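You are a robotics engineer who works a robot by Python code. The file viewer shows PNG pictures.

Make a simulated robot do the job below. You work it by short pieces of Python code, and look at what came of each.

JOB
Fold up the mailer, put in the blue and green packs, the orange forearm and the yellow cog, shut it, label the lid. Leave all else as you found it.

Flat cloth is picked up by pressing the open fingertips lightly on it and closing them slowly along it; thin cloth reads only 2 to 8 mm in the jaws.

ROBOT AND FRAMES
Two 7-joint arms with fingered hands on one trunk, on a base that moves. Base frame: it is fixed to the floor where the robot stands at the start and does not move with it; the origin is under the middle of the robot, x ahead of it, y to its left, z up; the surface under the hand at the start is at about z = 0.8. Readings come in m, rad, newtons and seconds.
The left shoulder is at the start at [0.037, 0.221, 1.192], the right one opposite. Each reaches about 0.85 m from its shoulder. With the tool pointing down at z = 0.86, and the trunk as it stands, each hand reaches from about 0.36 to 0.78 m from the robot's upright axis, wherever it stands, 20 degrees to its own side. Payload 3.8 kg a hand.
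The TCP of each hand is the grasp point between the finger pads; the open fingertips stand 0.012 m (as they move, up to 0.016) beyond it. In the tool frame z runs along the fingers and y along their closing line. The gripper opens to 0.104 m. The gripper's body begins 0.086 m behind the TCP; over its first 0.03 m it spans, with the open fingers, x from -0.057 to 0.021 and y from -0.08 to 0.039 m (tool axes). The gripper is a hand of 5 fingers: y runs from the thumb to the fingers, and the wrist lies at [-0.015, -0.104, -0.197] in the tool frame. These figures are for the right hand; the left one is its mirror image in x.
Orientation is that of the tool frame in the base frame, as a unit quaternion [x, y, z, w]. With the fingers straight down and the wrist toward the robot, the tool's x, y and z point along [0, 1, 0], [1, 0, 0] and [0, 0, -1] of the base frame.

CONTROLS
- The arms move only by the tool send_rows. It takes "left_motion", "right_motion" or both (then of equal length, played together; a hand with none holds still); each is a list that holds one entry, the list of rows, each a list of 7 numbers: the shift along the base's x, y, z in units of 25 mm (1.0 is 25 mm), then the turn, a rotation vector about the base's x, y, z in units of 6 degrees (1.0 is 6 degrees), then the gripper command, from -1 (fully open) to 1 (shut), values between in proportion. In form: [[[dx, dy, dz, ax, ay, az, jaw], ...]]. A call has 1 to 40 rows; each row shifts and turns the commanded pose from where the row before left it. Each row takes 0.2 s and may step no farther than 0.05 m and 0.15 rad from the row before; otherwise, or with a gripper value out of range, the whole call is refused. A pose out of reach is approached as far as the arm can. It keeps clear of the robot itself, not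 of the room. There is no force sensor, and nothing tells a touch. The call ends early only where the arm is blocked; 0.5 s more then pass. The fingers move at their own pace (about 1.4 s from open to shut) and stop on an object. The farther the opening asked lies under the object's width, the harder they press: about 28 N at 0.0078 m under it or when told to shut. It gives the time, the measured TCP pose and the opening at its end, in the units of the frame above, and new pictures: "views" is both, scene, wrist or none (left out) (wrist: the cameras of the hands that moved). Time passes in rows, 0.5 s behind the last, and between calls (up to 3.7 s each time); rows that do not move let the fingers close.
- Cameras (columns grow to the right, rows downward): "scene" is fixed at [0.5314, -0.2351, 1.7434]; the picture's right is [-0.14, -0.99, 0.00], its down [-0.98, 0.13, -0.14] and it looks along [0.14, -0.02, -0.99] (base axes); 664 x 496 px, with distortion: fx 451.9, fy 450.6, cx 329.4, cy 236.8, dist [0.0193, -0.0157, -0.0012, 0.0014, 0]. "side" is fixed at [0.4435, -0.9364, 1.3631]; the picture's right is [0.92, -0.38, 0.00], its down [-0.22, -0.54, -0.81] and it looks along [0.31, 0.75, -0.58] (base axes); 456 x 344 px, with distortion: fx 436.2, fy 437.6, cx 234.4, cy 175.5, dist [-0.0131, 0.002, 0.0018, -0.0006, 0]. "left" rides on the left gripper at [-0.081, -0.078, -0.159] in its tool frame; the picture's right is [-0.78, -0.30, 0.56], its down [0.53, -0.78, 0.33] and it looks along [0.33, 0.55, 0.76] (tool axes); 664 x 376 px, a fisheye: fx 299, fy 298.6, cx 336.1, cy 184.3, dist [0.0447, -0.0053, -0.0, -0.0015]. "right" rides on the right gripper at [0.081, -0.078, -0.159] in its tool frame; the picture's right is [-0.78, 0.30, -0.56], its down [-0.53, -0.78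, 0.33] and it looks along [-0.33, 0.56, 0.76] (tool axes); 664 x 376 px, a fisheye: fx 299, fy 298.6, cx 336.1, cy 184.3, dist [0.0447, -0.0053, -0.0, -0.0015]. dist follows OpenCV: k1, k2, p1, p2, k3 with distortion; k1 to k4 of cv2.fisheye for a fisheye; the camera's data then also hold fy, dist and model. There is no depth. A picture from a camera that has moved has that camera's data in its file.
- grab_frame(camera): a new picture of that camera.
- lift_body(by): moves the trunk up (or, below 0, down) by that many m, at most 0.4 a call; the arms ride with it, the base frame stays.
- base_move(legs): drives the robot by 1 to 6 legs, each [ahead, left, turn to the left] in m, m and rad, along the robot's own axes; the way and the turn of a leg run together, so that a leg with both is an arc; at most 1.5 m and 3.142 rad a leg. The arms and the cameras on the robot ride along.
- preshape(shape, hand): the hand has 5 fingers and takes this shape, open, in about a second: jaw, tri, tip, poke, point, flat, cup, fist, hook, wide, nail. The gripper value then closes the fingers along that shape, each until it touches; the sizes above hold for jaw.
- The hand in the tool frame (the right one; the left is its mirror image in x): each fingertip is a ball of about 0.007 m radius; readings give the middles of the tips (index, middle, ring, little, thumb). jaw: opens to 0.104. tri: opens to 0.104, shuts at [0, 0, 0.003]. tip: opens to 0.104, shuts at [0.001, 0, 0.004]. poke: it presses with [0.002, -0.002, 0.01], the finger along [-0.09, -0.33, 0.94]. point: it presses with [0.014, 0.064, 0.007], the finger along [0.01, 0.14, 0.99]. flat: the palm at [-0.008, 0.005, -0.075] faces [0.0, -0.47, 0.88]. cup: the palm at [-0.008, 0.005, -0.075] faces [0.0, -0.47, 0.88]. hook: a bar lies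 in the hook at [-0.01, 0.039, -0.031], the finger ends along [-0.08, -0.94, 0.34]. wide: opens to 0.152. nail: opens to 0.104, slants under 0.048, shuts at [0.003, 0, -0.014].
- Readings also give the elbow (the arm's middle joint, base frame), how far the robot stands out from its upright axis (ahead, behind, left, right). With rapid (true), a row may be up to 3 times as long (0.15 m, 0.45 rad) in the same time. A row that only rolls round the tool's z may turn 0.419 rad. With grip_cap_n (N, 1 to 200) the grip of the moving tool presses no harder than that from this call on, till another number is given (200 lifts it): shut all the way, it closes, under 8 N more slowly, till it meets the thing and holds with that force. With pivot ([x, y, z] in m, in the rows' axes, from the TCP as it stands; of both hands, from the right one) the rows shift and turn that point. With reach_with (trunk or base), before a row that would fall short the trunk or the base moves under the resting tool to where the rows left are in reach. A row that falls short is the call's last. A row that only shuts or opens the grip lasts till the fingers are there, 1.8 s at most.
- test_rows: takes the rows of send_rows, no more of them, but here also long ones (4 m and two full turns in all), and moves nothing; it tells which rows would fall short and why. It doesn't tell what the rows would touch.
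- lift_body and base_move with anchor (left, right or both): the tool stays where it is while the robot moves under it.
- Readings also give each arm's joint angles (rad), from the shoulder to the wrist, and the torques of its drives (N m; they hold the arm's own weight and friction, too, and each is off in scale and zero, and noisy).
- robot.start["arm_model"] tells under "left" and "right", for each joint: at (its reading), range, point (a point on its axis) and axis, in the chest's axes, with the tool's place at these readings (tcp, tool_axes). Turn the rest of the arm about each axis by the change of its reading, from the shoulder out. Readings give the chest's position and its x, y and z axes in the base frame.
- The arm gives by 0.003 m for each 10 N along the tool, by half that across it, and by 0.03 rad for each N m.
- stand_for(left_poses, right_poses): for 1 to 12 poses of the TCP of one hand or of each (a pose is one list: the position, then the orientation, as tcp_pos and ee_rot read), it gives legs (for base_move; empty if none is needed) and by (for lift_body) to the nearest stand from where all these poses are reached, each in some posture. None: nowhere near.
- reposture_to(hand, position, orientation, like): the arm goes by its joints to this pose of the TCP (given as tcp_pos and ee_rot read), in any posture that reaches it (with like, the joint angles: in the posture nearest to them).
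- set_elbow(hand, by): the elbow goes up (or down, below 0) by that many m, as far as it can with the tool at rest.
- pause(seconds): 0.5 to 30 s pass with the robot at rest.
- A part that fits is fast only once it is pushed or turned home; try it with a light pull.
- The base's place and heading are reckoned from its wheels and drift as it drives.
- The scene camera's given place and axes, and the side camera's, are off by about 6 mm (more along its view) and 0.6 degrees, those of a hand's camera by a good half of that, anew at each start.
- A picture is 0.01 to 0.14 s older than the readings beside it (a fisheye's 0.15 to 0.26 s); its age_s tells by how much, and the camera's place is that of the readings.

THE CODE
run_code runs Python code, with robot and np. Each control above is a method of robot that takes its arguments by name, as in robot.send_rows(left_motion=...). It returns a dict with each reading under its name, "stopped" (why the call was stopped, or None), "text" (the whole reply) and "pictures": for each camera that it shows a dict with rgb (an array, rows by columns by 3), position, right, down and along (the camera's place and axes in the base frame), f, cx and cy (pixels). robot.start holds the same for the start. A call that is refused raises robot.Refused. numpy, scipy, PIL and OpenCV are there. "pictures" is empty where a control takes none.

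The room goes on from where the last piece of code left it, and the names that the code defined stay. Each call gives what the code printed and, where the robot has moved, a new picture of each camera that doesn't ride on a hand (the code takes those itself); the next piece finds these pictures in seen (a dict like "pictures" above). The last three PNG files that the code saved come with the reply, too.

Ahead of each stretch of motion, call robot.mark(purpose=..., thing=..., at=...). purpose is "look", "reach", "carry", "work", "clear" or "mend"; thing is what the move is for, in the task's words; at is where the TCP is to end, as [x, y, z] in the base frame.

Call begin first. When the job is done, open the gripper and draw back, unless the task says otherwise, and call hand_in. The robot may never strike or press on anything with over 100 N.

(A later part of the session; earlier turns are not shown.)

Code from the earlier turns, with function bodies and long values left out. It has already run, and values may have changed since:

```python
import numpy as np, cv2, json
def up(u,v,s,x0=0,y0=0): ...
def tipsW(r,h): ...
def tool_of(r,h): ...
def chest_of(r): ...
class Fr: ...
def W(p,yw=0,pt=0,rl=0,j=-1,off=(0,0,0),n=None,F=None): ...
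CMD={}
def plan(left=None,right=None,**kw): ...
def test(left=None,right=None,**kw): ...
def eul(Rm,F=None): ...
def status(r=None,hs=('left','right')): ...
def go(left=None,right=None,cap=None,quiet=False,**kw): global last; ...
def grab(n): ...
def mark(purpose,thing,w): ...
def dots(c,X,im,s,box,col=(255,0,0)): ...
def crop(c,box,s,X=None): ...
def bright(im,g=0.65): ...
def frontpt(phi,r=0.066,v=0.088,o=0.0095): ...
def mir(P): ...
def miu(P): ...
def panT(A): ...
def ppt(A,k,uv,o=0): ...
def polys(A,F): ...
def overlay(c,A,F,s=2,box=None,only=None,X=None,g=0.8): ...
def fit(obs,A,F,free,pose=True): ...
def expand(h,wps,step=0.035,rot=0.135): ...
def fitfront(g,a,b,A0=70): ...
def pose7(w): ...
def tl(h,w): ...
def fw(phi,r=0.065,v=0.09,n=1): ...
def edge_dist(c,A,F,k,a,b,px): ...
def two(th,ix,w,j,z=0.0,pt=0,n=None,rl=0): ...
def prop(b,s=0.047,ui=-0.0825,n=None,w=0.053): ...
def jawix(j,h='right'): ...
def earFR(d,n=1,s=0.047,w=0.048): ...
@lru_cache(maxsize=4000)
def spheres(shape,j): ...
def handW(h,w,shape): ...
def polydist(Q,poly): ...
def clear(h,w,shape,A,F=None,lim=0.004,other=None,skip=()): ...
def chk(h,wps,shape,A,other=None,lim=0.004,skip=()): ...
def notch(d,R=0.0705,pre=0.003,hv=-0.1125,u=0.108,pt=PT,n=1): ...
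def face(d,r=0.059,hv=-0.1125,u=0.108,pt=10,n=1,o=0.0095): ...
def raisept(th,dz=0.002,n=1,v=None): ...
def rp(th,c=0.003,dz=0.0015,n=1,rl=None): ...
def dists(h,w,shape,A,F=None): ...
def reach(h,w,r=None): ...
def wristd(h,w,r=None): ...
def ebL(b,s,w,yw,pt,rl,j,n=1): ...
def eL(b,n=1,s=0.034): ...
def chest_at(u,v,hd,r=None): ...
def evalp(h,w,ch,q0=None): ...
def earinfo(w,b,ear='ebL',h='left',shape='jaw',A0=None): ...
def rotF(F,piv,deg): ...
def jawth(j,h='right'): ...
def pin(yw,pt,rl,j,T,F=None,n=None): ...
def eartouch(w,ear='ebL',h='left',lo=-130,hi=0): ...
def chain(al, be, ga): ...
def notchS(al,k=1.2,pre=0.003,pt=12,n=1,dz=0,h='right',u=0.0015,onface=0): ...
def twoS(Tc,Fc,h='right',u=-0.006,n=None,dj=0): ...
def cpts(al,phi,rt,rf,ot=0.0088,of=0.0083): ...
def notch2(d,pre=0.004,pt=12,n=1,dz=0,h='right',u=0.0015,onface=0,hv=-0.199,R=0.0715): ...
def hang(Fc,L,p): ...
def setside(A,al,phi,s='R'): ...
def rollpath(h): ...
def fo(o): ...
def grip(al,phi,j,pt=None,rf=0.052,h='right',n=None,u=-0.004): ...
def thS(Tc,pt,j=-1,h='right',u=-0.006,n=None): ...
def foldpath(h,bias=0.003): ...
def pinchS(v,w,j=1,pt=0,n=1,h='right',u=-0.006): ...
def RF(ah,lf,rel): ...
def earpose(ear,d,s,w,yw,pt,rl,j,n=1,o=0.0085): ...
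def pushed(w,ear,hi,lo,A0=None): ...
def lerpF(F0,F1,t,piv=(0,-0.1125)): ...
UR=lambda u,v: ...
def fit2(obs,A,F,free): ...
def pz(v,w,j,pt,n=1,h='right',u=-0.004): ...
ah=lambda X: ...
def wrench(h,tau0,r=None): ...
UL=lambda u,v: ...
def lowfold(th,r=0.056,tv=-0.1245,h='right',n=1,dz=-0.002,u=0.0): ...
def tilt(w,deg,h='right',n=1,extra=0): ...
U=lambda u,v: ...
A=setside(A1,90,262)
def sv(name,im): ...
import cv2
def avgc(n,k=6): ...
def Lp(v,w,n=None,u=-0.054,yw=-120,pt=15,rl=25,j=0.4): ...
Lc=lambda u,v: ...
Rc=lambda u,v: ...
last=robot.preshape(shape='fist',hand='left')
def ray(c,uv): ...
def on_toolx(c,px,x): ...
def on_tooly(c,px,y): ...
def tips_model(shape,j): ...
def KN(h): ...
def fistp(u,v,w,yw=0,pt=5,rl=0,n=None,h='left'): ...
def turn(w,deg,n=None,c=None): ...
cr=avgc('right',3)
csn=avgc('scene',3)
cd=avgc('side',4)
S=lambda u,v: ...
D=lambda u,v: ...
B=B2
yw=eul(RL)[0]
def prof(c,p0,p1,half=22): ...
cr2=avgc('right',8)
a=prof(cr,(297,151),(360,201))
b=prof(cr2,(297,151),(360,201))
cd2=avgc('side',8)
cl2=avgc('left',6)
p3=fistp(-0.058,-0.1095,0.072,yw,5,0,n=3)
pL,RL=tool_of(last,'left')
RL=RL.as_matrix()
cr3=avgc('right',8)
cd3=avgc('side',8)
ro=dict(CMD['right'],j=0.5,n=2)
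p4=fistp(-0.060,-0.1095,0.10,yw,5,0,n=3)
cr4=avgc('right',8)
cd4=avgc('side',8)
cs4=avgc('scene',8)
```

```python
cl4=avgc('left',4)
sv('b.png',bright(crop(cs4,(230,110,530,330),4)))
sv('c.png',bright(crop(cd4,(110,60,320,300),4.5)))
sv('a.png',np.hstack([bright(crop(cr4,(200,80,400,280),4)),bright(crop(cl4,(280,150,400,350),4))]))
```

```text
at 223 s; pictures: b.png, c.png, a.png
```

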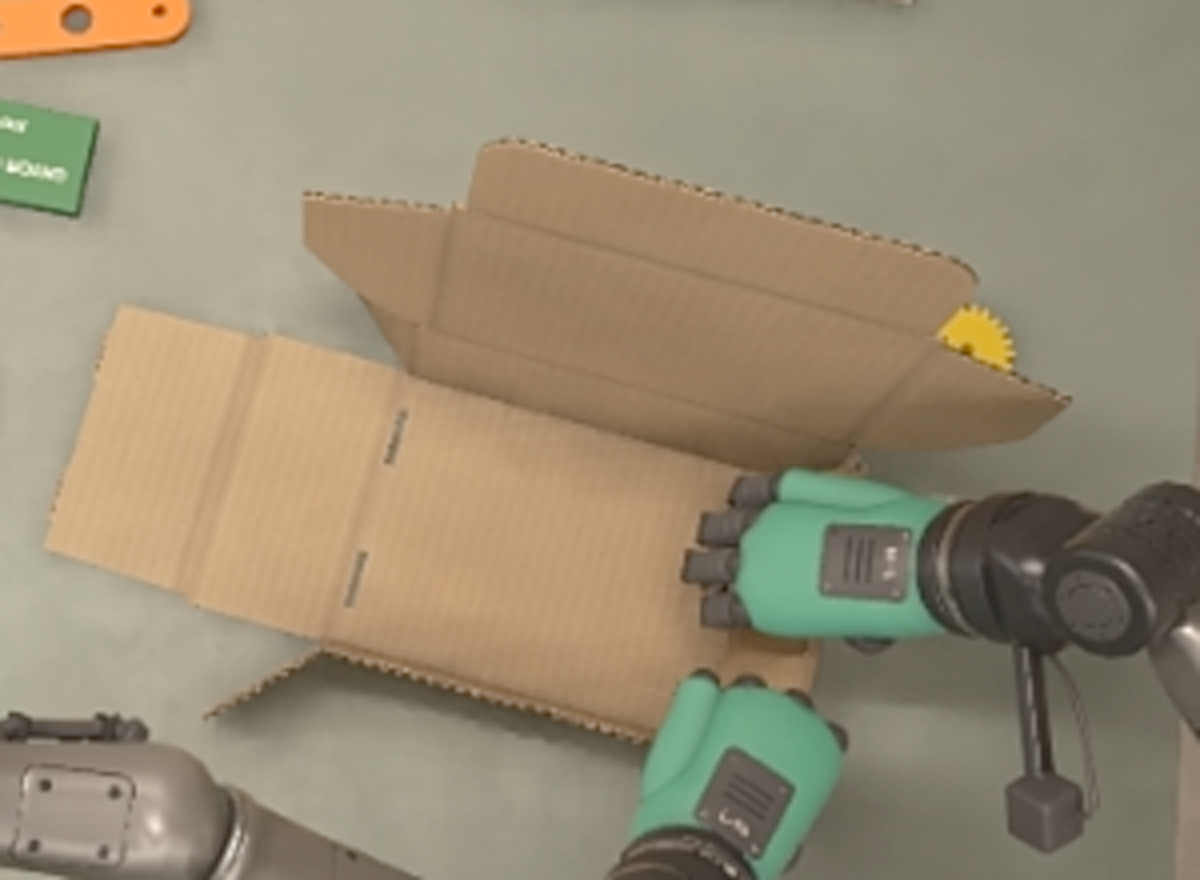

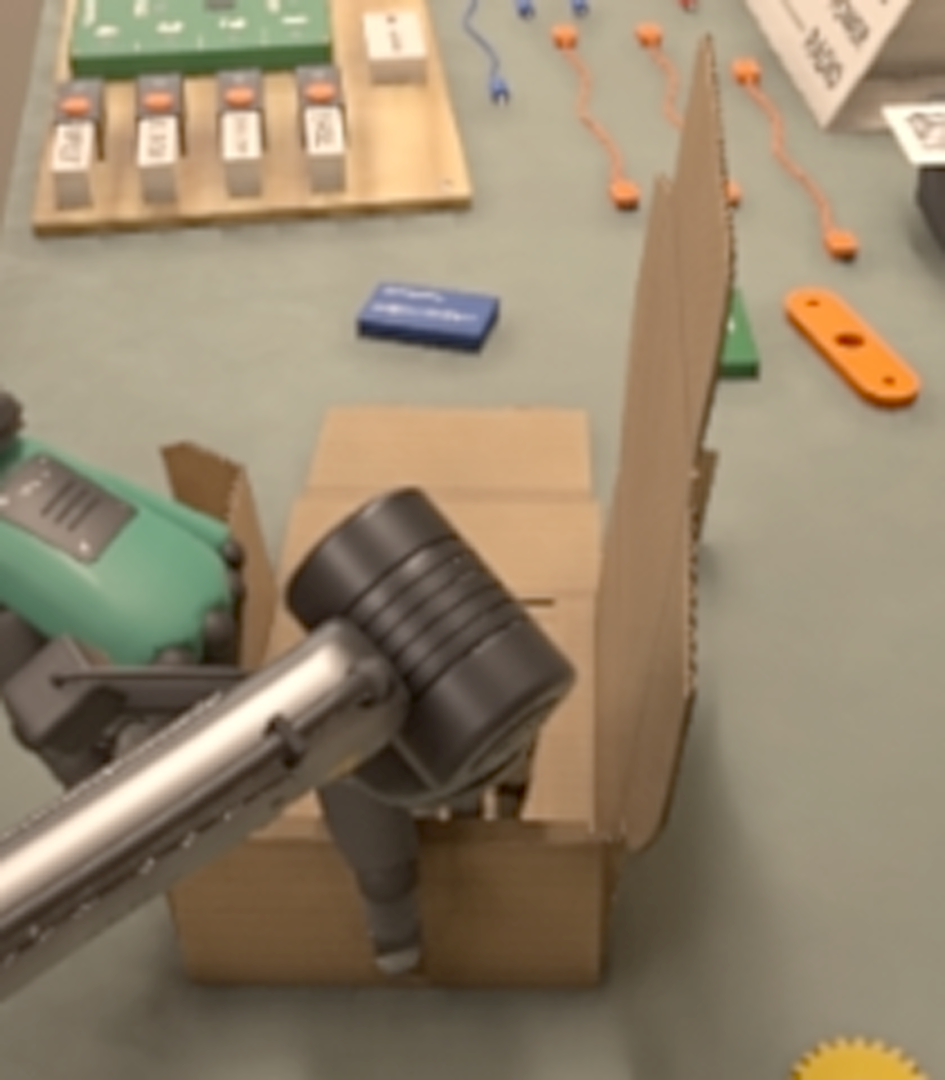

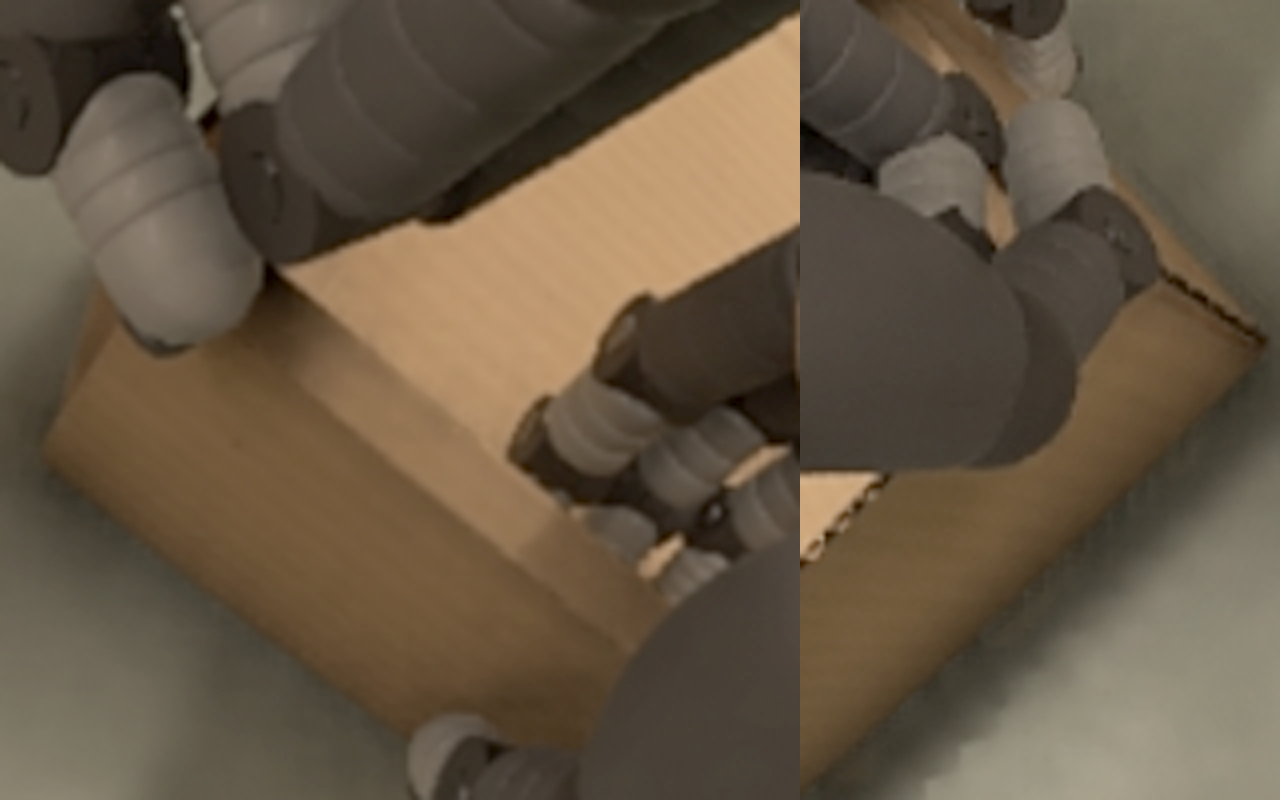

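```python
obs=[(cs4,'base',(0.0395,0.109),S(396,436)),(cs4,'base',(-0.0395,0.109),S(356,579)),
(cs4,'dL',(0.286,0.1045),S(452,209)),(cs4,'dR',(0.286,-0.1045),S(940,341)),(cs4,'dL',(0.2645,0.17),S(304,195)),(cs4,'dR',(0.2645,-0.17),S(1070,398)),
(cs4,'front',(-0.149,0.1125),S(323,648)),
(cd4,'oR',(-0.0755,-0.1165),D(190,978)),(cd4,'oR',(0.0755,-0.1165),D(601,981)),(cd4,'front',(-0.149,0.1125),D(243,468)),
(cr4,'oR',(-0.0755,-0.1165),up(45,452,4,200,80)),(cl4,'oR',(-0.0755,-0.1165),up(1266-800,342,4,280,150))]
A2,B2=fit2(obs,dict(A,oR=90),Fr(B.cen,B.yaw),['front','back'])
pL,RL=tool_of(last,'left'); RL=RL.as_matrix()
print('knuckle',B2.b(pL+RL@KN('left')),'R tips',B2.b(tipsW(last,'right')))
sv('a.png',overlay(cr4,dict(A2,oR=90,sR=70,iR=90),B2,5,(180,60,400,280),only=['sR','oR','iR']))
for c in (cr,cr2,cr3,cr4):
    X=B2.w((-0.03,-0.112,0.077)); d=B2.R.T@(c['position']-X); print('elev',np.degrees(np.arctan2(d[2],-d[1])),np.linalg.norm(d))
```

```text
cen [ 0.6225 -0.3422] yaw -23.0 {'front': 82.2, 'back': 83.0, 'roll': 0.5} res [ 0.2 -0.4  0.2 -0.5 -0.2  0.5 -0.6 -0.1 -0.8 -0.7  0.2 -0.1  0.2 -0.   1.2  0.7  1.   0.8 -0.3 -1.8 -0.8 -0.4  0.6  0.1]
knuckle [-0.0615 -0.0963  0.1002] R tips [[-0.0084 -0.084   0.0286]
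 [ 0.0091 -0.0834  0.0282]
 [ 0.0268 -0.0811  0.0325]
 [ 0.0403 -0.0777  0.0455]
 [ 0.0032 -0.1262  0.0306]]
elev 57.531220331191335 0.13950611869214719
elev 57.03042339919339 0.14067342597142782
elev 57.66834995654968 0.1407185736091034
elev 57.5262756758912 0.14115313696043127
at 223 s; pictures: a.png
```

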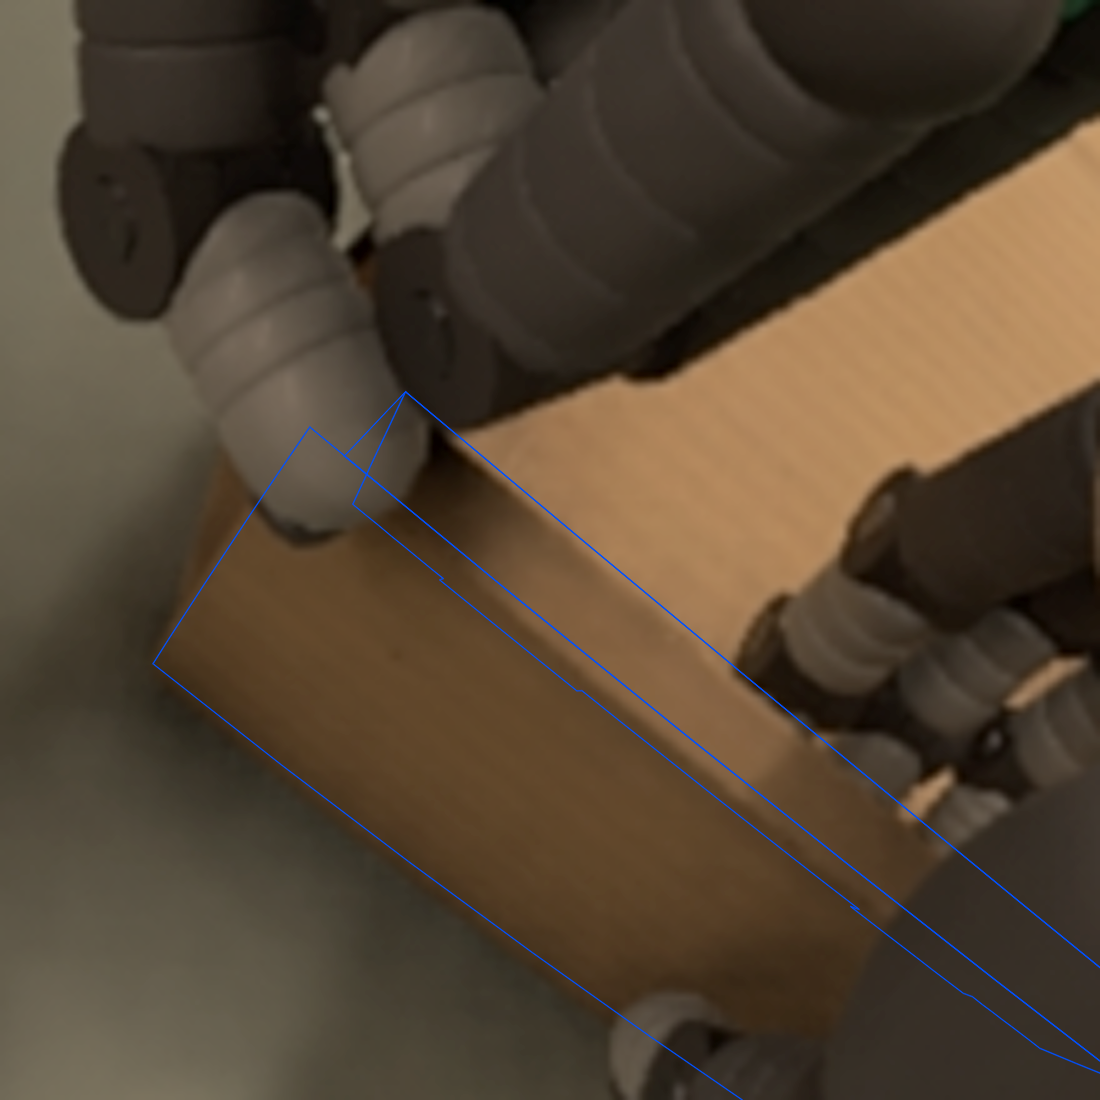

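```python
B=B2; A.update(front=82.2,back=83.0)
p1=fistp(-0.059,-0.1125,0.096,yw,5,0,n=2); p2=fistp(-0.059,-0.1125,0.076,yw,5,0,n=4)
mark('work','mailer right side wall (press its top down)',p2)
go(left=[p1,p2]); status(hs=['right'])
def knuck(h='left'):
    p,Rm=tool_of(last,h); return B.b(p+Rm.as_matrix()@KN(h))
print('knuckle',knuck())
cr5=avgc('right',8); cs5=avgc('scene',6); cd5=avgc('side',6)
sv('a.png',bright(np.hstack([cv2.resize(prof(x,(275,168),(338,218)),(500,704)) for x in (cr4,cr5)])))
sv('b.png',bright(crop(cs5,(230,110,530,330),4)))
sv('c.png',np.hstack([bright(crop(c,(130,140,300,290),4)) for c in (cd4,cd5)]))
```

```text
t 224.8 6 rows
left fist tcp [-0.0789 -0.1144  0.0546] ypr [-18.2   6.7  -0. ] err mm [2.3 0.2 9.5] deg [-0.5 -1.6  0.1] w 0.096
   idx [-0.092  -0.1156  0.1117] mid [-0.0883 -0.1007  0.1105] thumb [-0.0705 -0.1382  0.0762] | tool idx [-0.0052, -0.0054, -0.0581] th [-0.0199, 0.0178, -0.0197]
   q [1.614, 0.126, -1.998, 1.934, 0.532, -1.175, 1.723] tau [5.89, 0.47, -0.59, -0.13, 1.53, 0.4, 0.05] elbow [-0.18  0.24  0.37]
right jaw tcp [-0.0013 -0.1045  0.0313] ypr [96.7 -1.8 -0. ] err mm [-1.1 -1.2  0.3] deg [ 0.2 -0.  -0.1] w 0.0275
   idx [-0.0093 -0.0856  0.0271] mid [ 0.0073 -0.0837  0.027 ] thumb [ 0.0014 -0.1266  0.0294] | tool idx [0.0058, 0.0199, 0.0036] th [-0.0001, -0.0221, 0.0026]
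   q [0.81, 0.82, -0.922, 1.677, 1.522, -1.204, -0.962] tau [11.61, 3.85, 6.14, 2.89, 0.82, 0.36, 0.0] elbow [-0.22 -0.42  0.24]
knuckle [-0.0576 -0.112   0.0861]
at 225 s; pictures: scene, side, a.png, b.png, c.png
```

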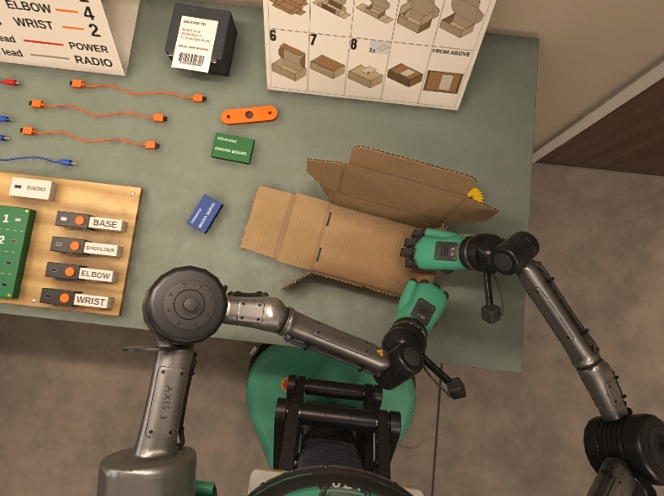

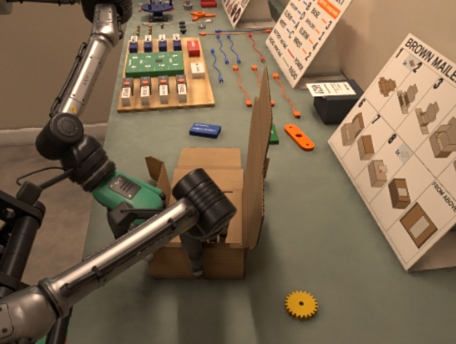

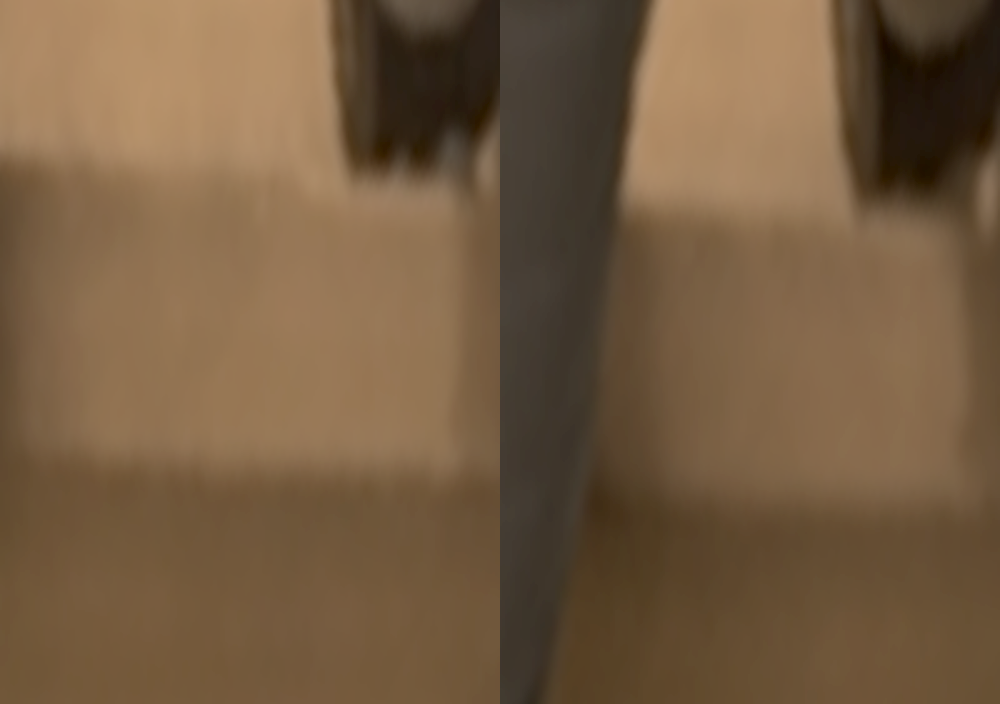

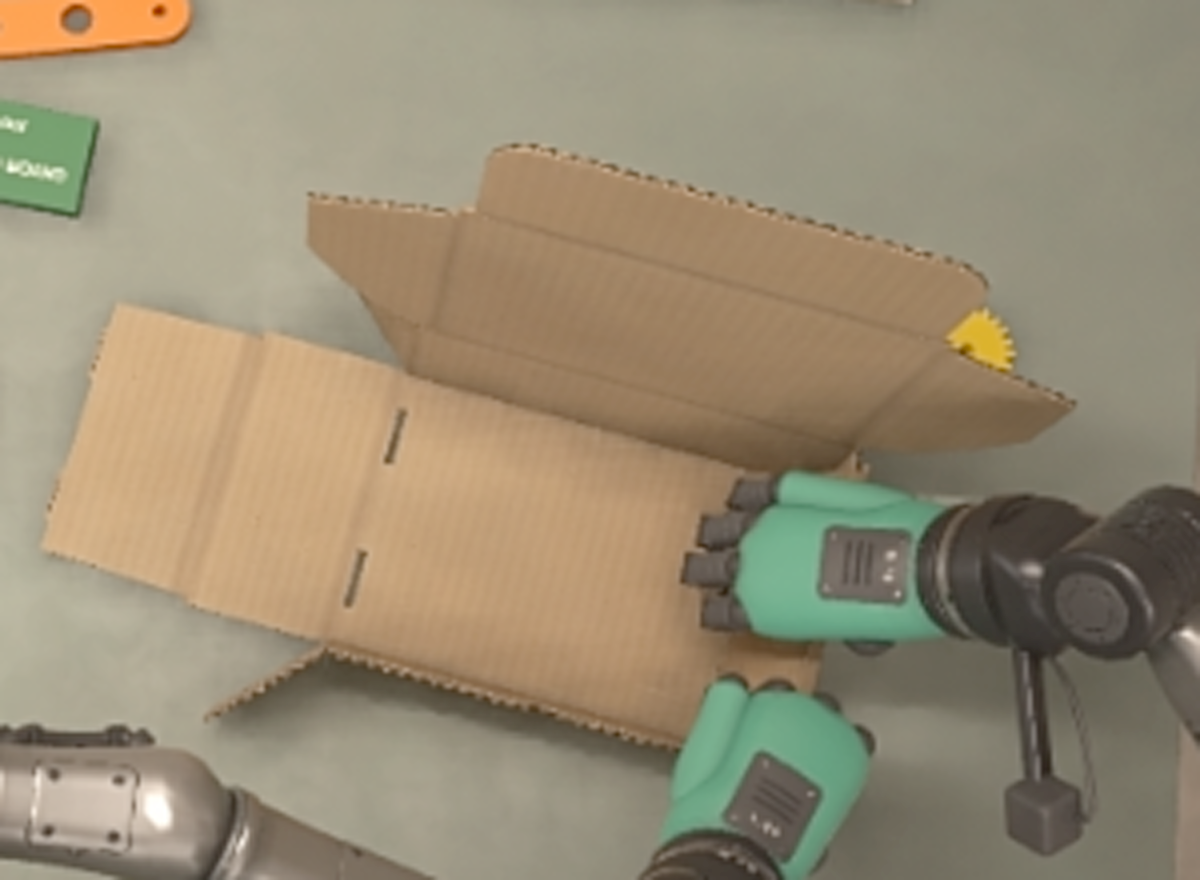

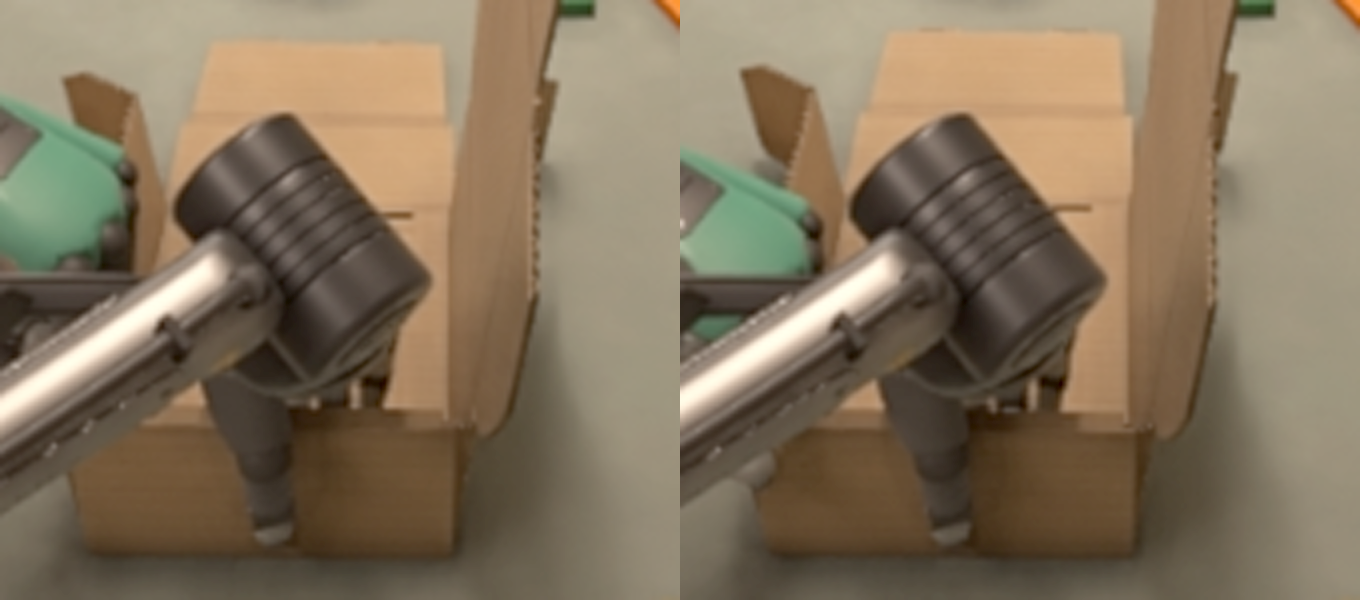

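```python
A.update(front=82.5,back=83.0,oR=89,sR=65,iR=96)
Lp1=[fistp(-0.062,-0.1125,0.105,yw,5,0,n=2),fistp(-0.07,-0.07,0.14,-35,4,0,n=3),fistp(-0.035,0.04,0.15,-70,0,0,n=5)]
sq=plan(Lp1); oth=(dict(CMD['right']),'jaw')
print([clear('left',a,'fist',A,other=oth,lim=0.01) for a in sq['left']])
print('open jaw there',clear('left',dict(Lp1[-1],j=-1),'jaw',A,other=oth,lim=0.015))
test(left=Lp1)
lh=W((-0.010,0.123,0.003),-84,0,0,j=0.55)
for w in [W((-0.012,0.11,0.06),-84,j=0.55),lh]:
    e=evalp('left',w,chest_of(last)); print(np.round(e[0],4),round(e[1],2),e[2],e[4].round(2),round(wristd('left',w),3),clear('left',w,'jaw',A,lim=0.012))
```

```text
[['efR:midP 9', 'oR:midP 9', 'sR:midP 5', 'iR:midP 5', 'OTHER palm/palm 14'], ['OTHER palm/palm 19'], [], [], [], [], [], [], [], []]
open jaw there []
10 rows: every row is in reach
left fingertips at the last pose, as now bent (base frame): [[0.594, -0.263, 0.979], [0.61, -0.261, 0.978], [0.625, -0.26, 0.983], [0.637, -0.26, 0.986], [0.578, -0.285, 0.941]]
0.0 0.38 2 [-0.25  0.38  0.42] 0.482 []
0.0 0.32 2 [-0.24  0.37  0.39] 0.504 ['base:midT -7', 'oL:thT -8', 'table:midT -8']
at 225 s; pictures: scene, side
```

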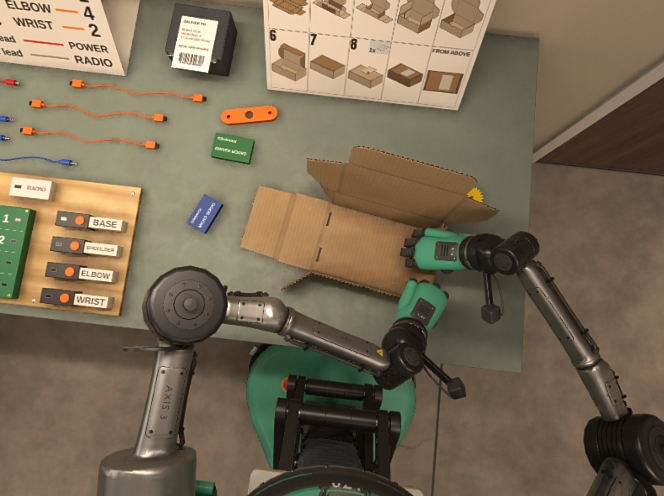

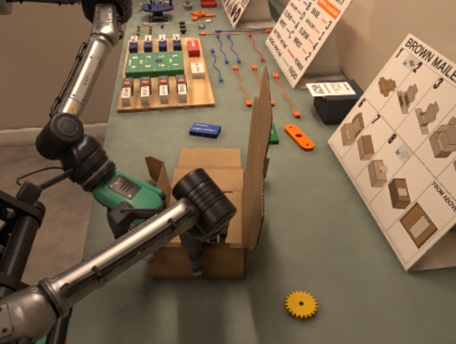

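```python
lh=W((-0.010,0.132,0.004),-84,0,0,j=0.55,n=3)
mark('reach','mailer floor (hold it down at the left crease)',lh)
go(left=Lp1,quiet=True)
last=robot.preshape(shape='jaw',hand='left'); CMD['left']['j']=-1
go(left=[W((-0.015,0.11,0.075),-82,j=0.2,n=3),W((-0.010,0.132,0.026),-84,j=0.55,n=3),lh])
cl=avgc('left',6); cs_=avgc('scene',3)
sv('a.png',np.hstack([bright(crop(cl,(200,0,400,200),3.3)),overlay(cl,A,B,3.3,(200,0,400,200),only=['iR','front','base','back'])]))
```

```text
t 230.9 9 rows
left jaw tcp [-0.0078  0.1302  0.0162] ypr [-84.1   0.3   0.2] err mm [ 2.2 -1.8 12.2] deg [-0.3 -0.2 -0.1] w 0.0241
   idx [-0.0122  0.1129  0.0125] mid [0.0045 0.1133 0.0126] thumb [-0.0117  0.1479  0.0137] | tool idx [-0.0062, 0.0167, 0.0038] th [-0.0021, -0.0181, 0.0024]
   q [1.517, 0.712, -1.887, 1.464, 2.171, -0.799, -1.227] tau [7.43, 1.69, 0.11, -2.27, -1.34, 0.16, -0.22] elbow [-0.26  0.39  0.35]
at 231 s; pictures: scene, side, a.png
```

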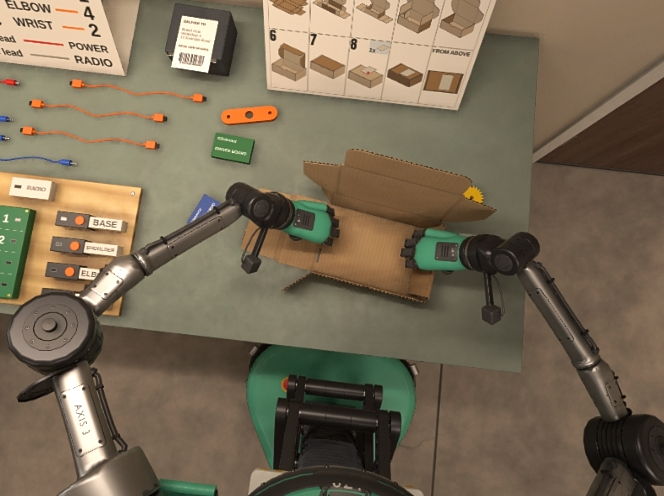

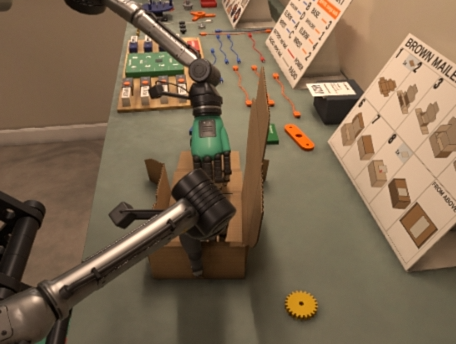

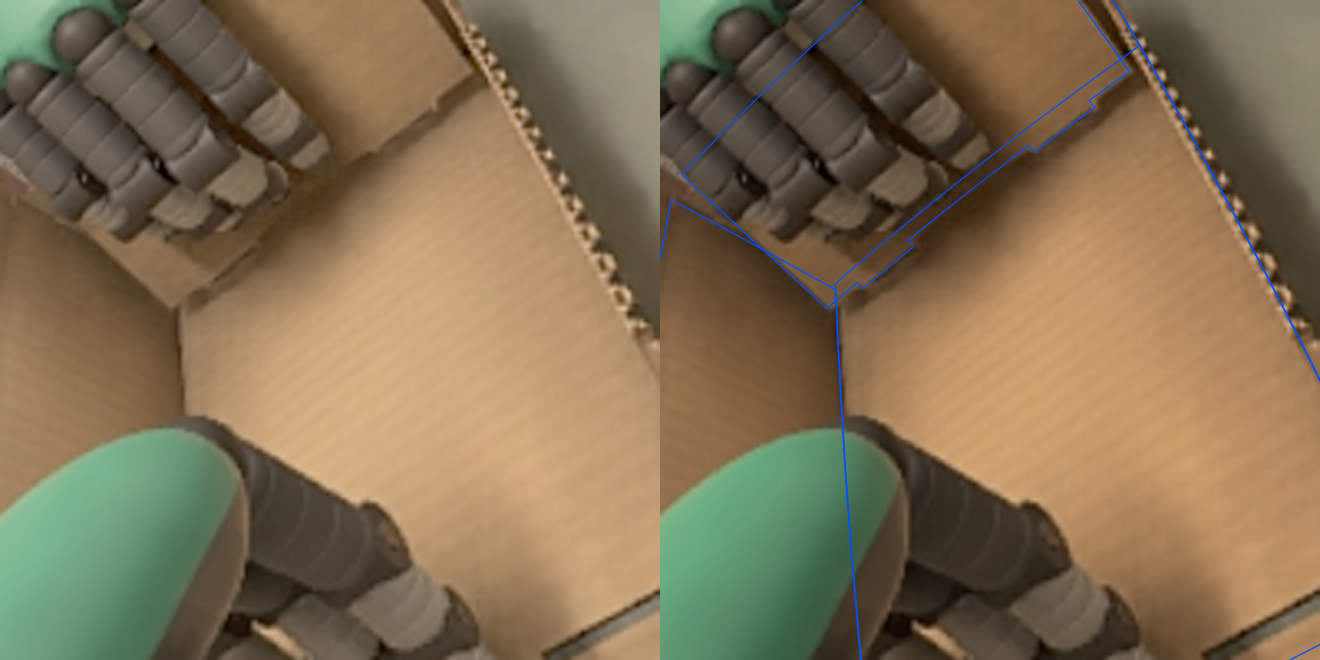

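```python
cr=avgc('right',4); csn=avgc('scene',4)
A.update(front=84,back=84.3)
sv('a.png',np.vstack([overlay(c,A,B,1.8,only=['iR','front','base','back','oR','oL','efL']) for c in (cl,cr)]))
sv('b.png',overlay(csn,A,B,4,(230,110,530,330)))
status(hs=['right'])
```

```text
right jaw tcp [-0.0005 -0.1042  0.0323] ypr [96.7 -1.7 -0. ] err mm [-0.3 -0.8  1.3] deg [ 0.3  0.  -0.1] w 0.0259
   idx [-0.0085 -0.0852  0.0281] mid [ 0.0081 -0.0834  0.028 ] thumb [ 0.0022 -0.1254  0.0301] | tool idx [0.0058, 0.0199, 0.0036] th [-0.0002, -0.0213, 0.0028]
   q [0.808, 0.82, -0.913, 1.682, 1.518, -1.21, -0.958] tau [11.27, 4.43, 6.0, 2.97, 0.77, 0.26, 0.0] elbow [-0.22 -0.42  0.24]
at 231 s; pictures: a.png, b.png
```

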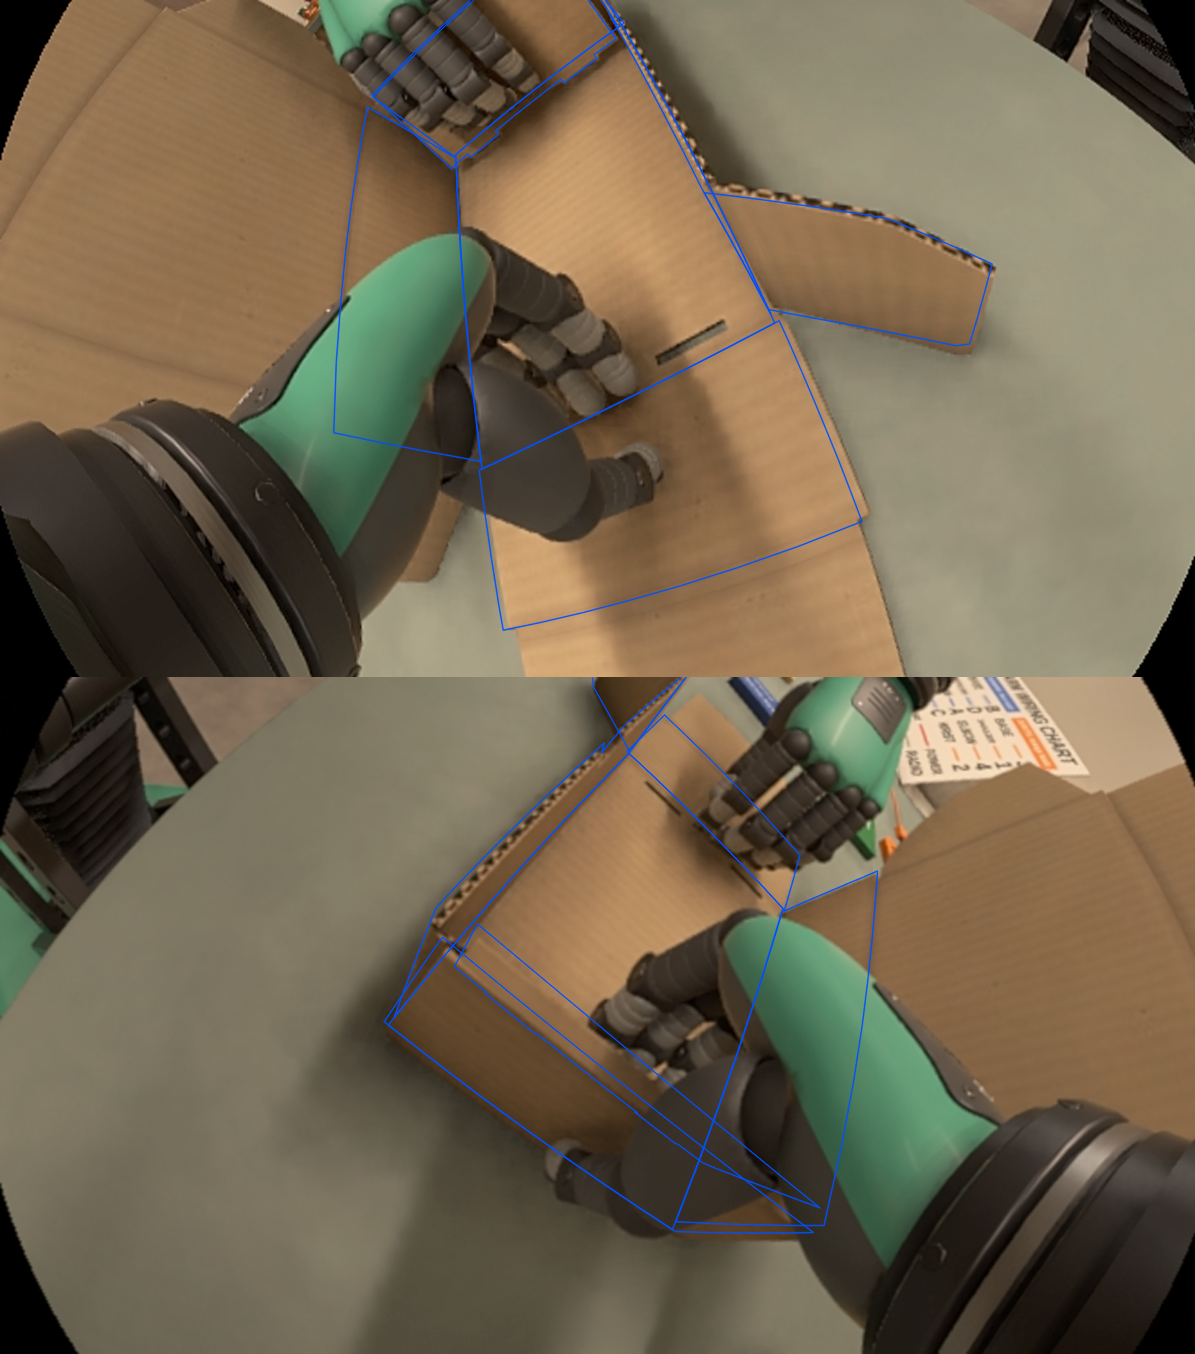

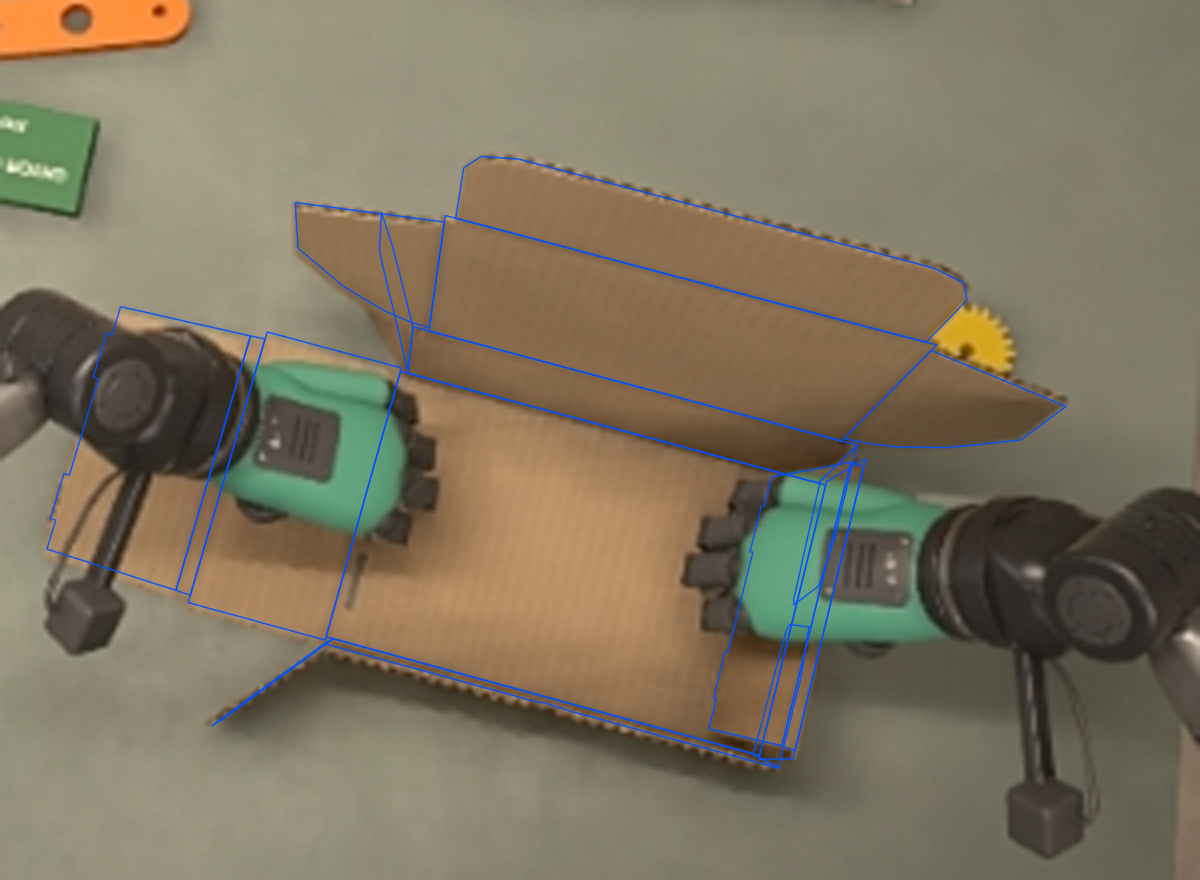

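```python
def side2(psi,pt,wf=None,tv=-0.1248,h='right',n=1,u=0.0,r=0.052,dj=0):
    a=np.radians(psi); Fc=np.array([-0.110,0.0785])+r*np.array([np.sin(a),-np.cos(a)])+0.0083*np.array([np.cos(a),np.sin(a)])
    if wf is not None: Fc[1]=wf
    return twoS((tv,Fc[1]-(Fc[0]-tv)*np.tan(np.radians(pt))),Fc,h,u=u,n=n,dj=dj)
def Aw(psi,tau=25): return dict(A,oR=90,sR=90-tau,iR=90+tau-psi)
for psi,pt in [(17,8),(12,12),(12,8),(6,8),(0,8),(0,4),(0,-10),(0,-16),(0,-20)]:
    w=side2(psi,pt); nm,D=dists('right',w,'jaw',Aw(psi))
    out={}
    for k in ('iR','sR','oR'):
        d=D[k].copy(); d[np.isin(nm,['idxT','midT','ringT','thT'])]=1; out[k]=(str(nm[d.argmin()]),round(d.min()*1000,1))
    e=evalp('right',w,chest_of(last))
    print(psi,pt,round(w['j'],2),B.b(w['p']),out,round(D['lid'].min()*1000),round(D['back'].min()*1000),round(e[1],2),e[2])
```

```text
17 8 0.55 [ 0.     -0.1064  0.0325] {'iR': ('litT', np.float64(3.4)), 'sR': ('litP', np.float64(8.4)), 'oR': ('thB', np.float64(13.8))} 24 27 0.81 3
12 12 0.62 [-0.     -0.1088  0.0297] {'iR': ('litM', np.float64(0.8)), 'sR': ('litP', np.float64(1.2)), 'oR': ('litP', np.float64(9.1))} 24 27 0.83 3
12 8 0.63 [ 0.     -0.1085  0.031 ] {'iR': ('litT', np.float64(2.1)), 'sR': ('litP', np.float64(4.9)), 'oR': ('litM', np.float64(12.7))} 24 27 0.81 3
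6 8 0.73 [ 0.     -0.1111  0.0296] {'iR': ('litM', np.float64(0.4)), 'sR': ('litP', np.float64(0.8)), 'oR': ('litP', np.float64(8.5))} 24 27 0.81 3
0 8 0.84 [ 0.     -0.1138  0.0288] {'iR': ('litP', np.float64(-3.4)), 'sR': ('litP', np.float64(-3.4)), 'oR': ('litP', np.float64(4.3))} 24 26 0.82 3
0 4 0.84 [ 0.     -0.1135  0.0297] {'iR': ('litM', np.float64(0.1)), 'sR': ('litP', np.float64(0.4)), 'oR': ('litM', np.float64(7.4))} 24 26 0.8 3
0 -10 0.84 [ 0.     -0.1126  0.0325] {'iR': ('litT', np.float64(4.2)), 'sR': ('thP', np.float64(2.8)), 'oR': ('thP', np.float64(2.8))} 23 26 0.76 5
0 -16 0.82 [ 0.     -0.1121  0.0337] {'iR': ('thB', np.float64(4.5)), 'sR': ('thP', np.float64(-1.0)), 'oR': ('thP', np.float64(-1.0))} 23 26 0.68 5
0 -20 0.81 [ 0.     -0.1119  0.0345] {'iR': ('thP', np.float64(2.1)), 'sR': ('thP', np.float64(-2.6)), 'oR': ('thP', np.float64(-2.6))} 23 26 0.62 5
at 231 s; pictures: none, as the robot has not moved
```

```python
a=side2(17,5,tv=-0.127,n=3); b=side2(11,8,n=2)
seq=[a,b,dict(b,n=1),tilt(b,8,n=5)]
mark('work','mailer (lift its right end so the front and back walls stand upright)',seq[-1])
go(right=seq,cap=12); status(hs=['left'])
cl=avgc('left',6); cr=avgc('right',4); csn=avgc('scene',4); cd=avgc('side',4)
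sv('a.png',np.vstack([cv2.resize(bright(c['rgb']),None,fx=1.8,fy=1.8,interpolation=cv2.INTER_CUBIC) for c in (cl,cr)]))
sv('b.png',bright(crop(csn,(230,110,530,330),4)))
sv('c.png',bright(crop(cd,(110,60,320,300),4.5)))
```

```text
t 234.4 11 rows
right jaw tcp [-0.0003 -0.1032  0.0622] ypr [90.  -0.1 -0.1] err mm [-0.3 -0.7  0.4] deg [-0.1 -0.1  0. ] w 0.0155
   idx [-0.0066 -0.0872  0.0577] mid [ 0.0111 -0.0874  0.0581] thumb [-0.0011 -0.1223  0.0581] | tool idx [0.0063, 0.016, 0.0045] th [0.0008, -0.0191, 0.0041]
   q [0.799, 0.874, -0.862, 1.778, 1.513, -1.175, -0.805] tau [12.03, 3.87, 6.76, 2.98, 0.67, 0.76, 0.02] elbow [-0.22 -0.44  0.25]
left jaw tcp [-0.0079  0.1274  0.014 ] ypr [-84.1   1.    0. ] err mm [ 2.1 -4.6 10. ] deg [-1.  -0.1 -0.1] w 0.0235
   idx [-0.0119  0.1102  0.0108] mid [0.005  0.1108 0.0113] thumb [-0.0107  0.1409  0.0122] | tool idx [-0.0057, 0.0166, 0.0035] th [-0.0014, -0.0137, 0.0016]
   q [1.508, 0.714, -1.88, 1.464, 2.18, -0.796, -1.239] tau [8.25, 3.93, -0.43, -3.06, -1.81, -0.44, -0.16] elbow [-0.26  0.39  0.35]
at 234 s; pictures: scene, side, a.png, b.png, c.png
```

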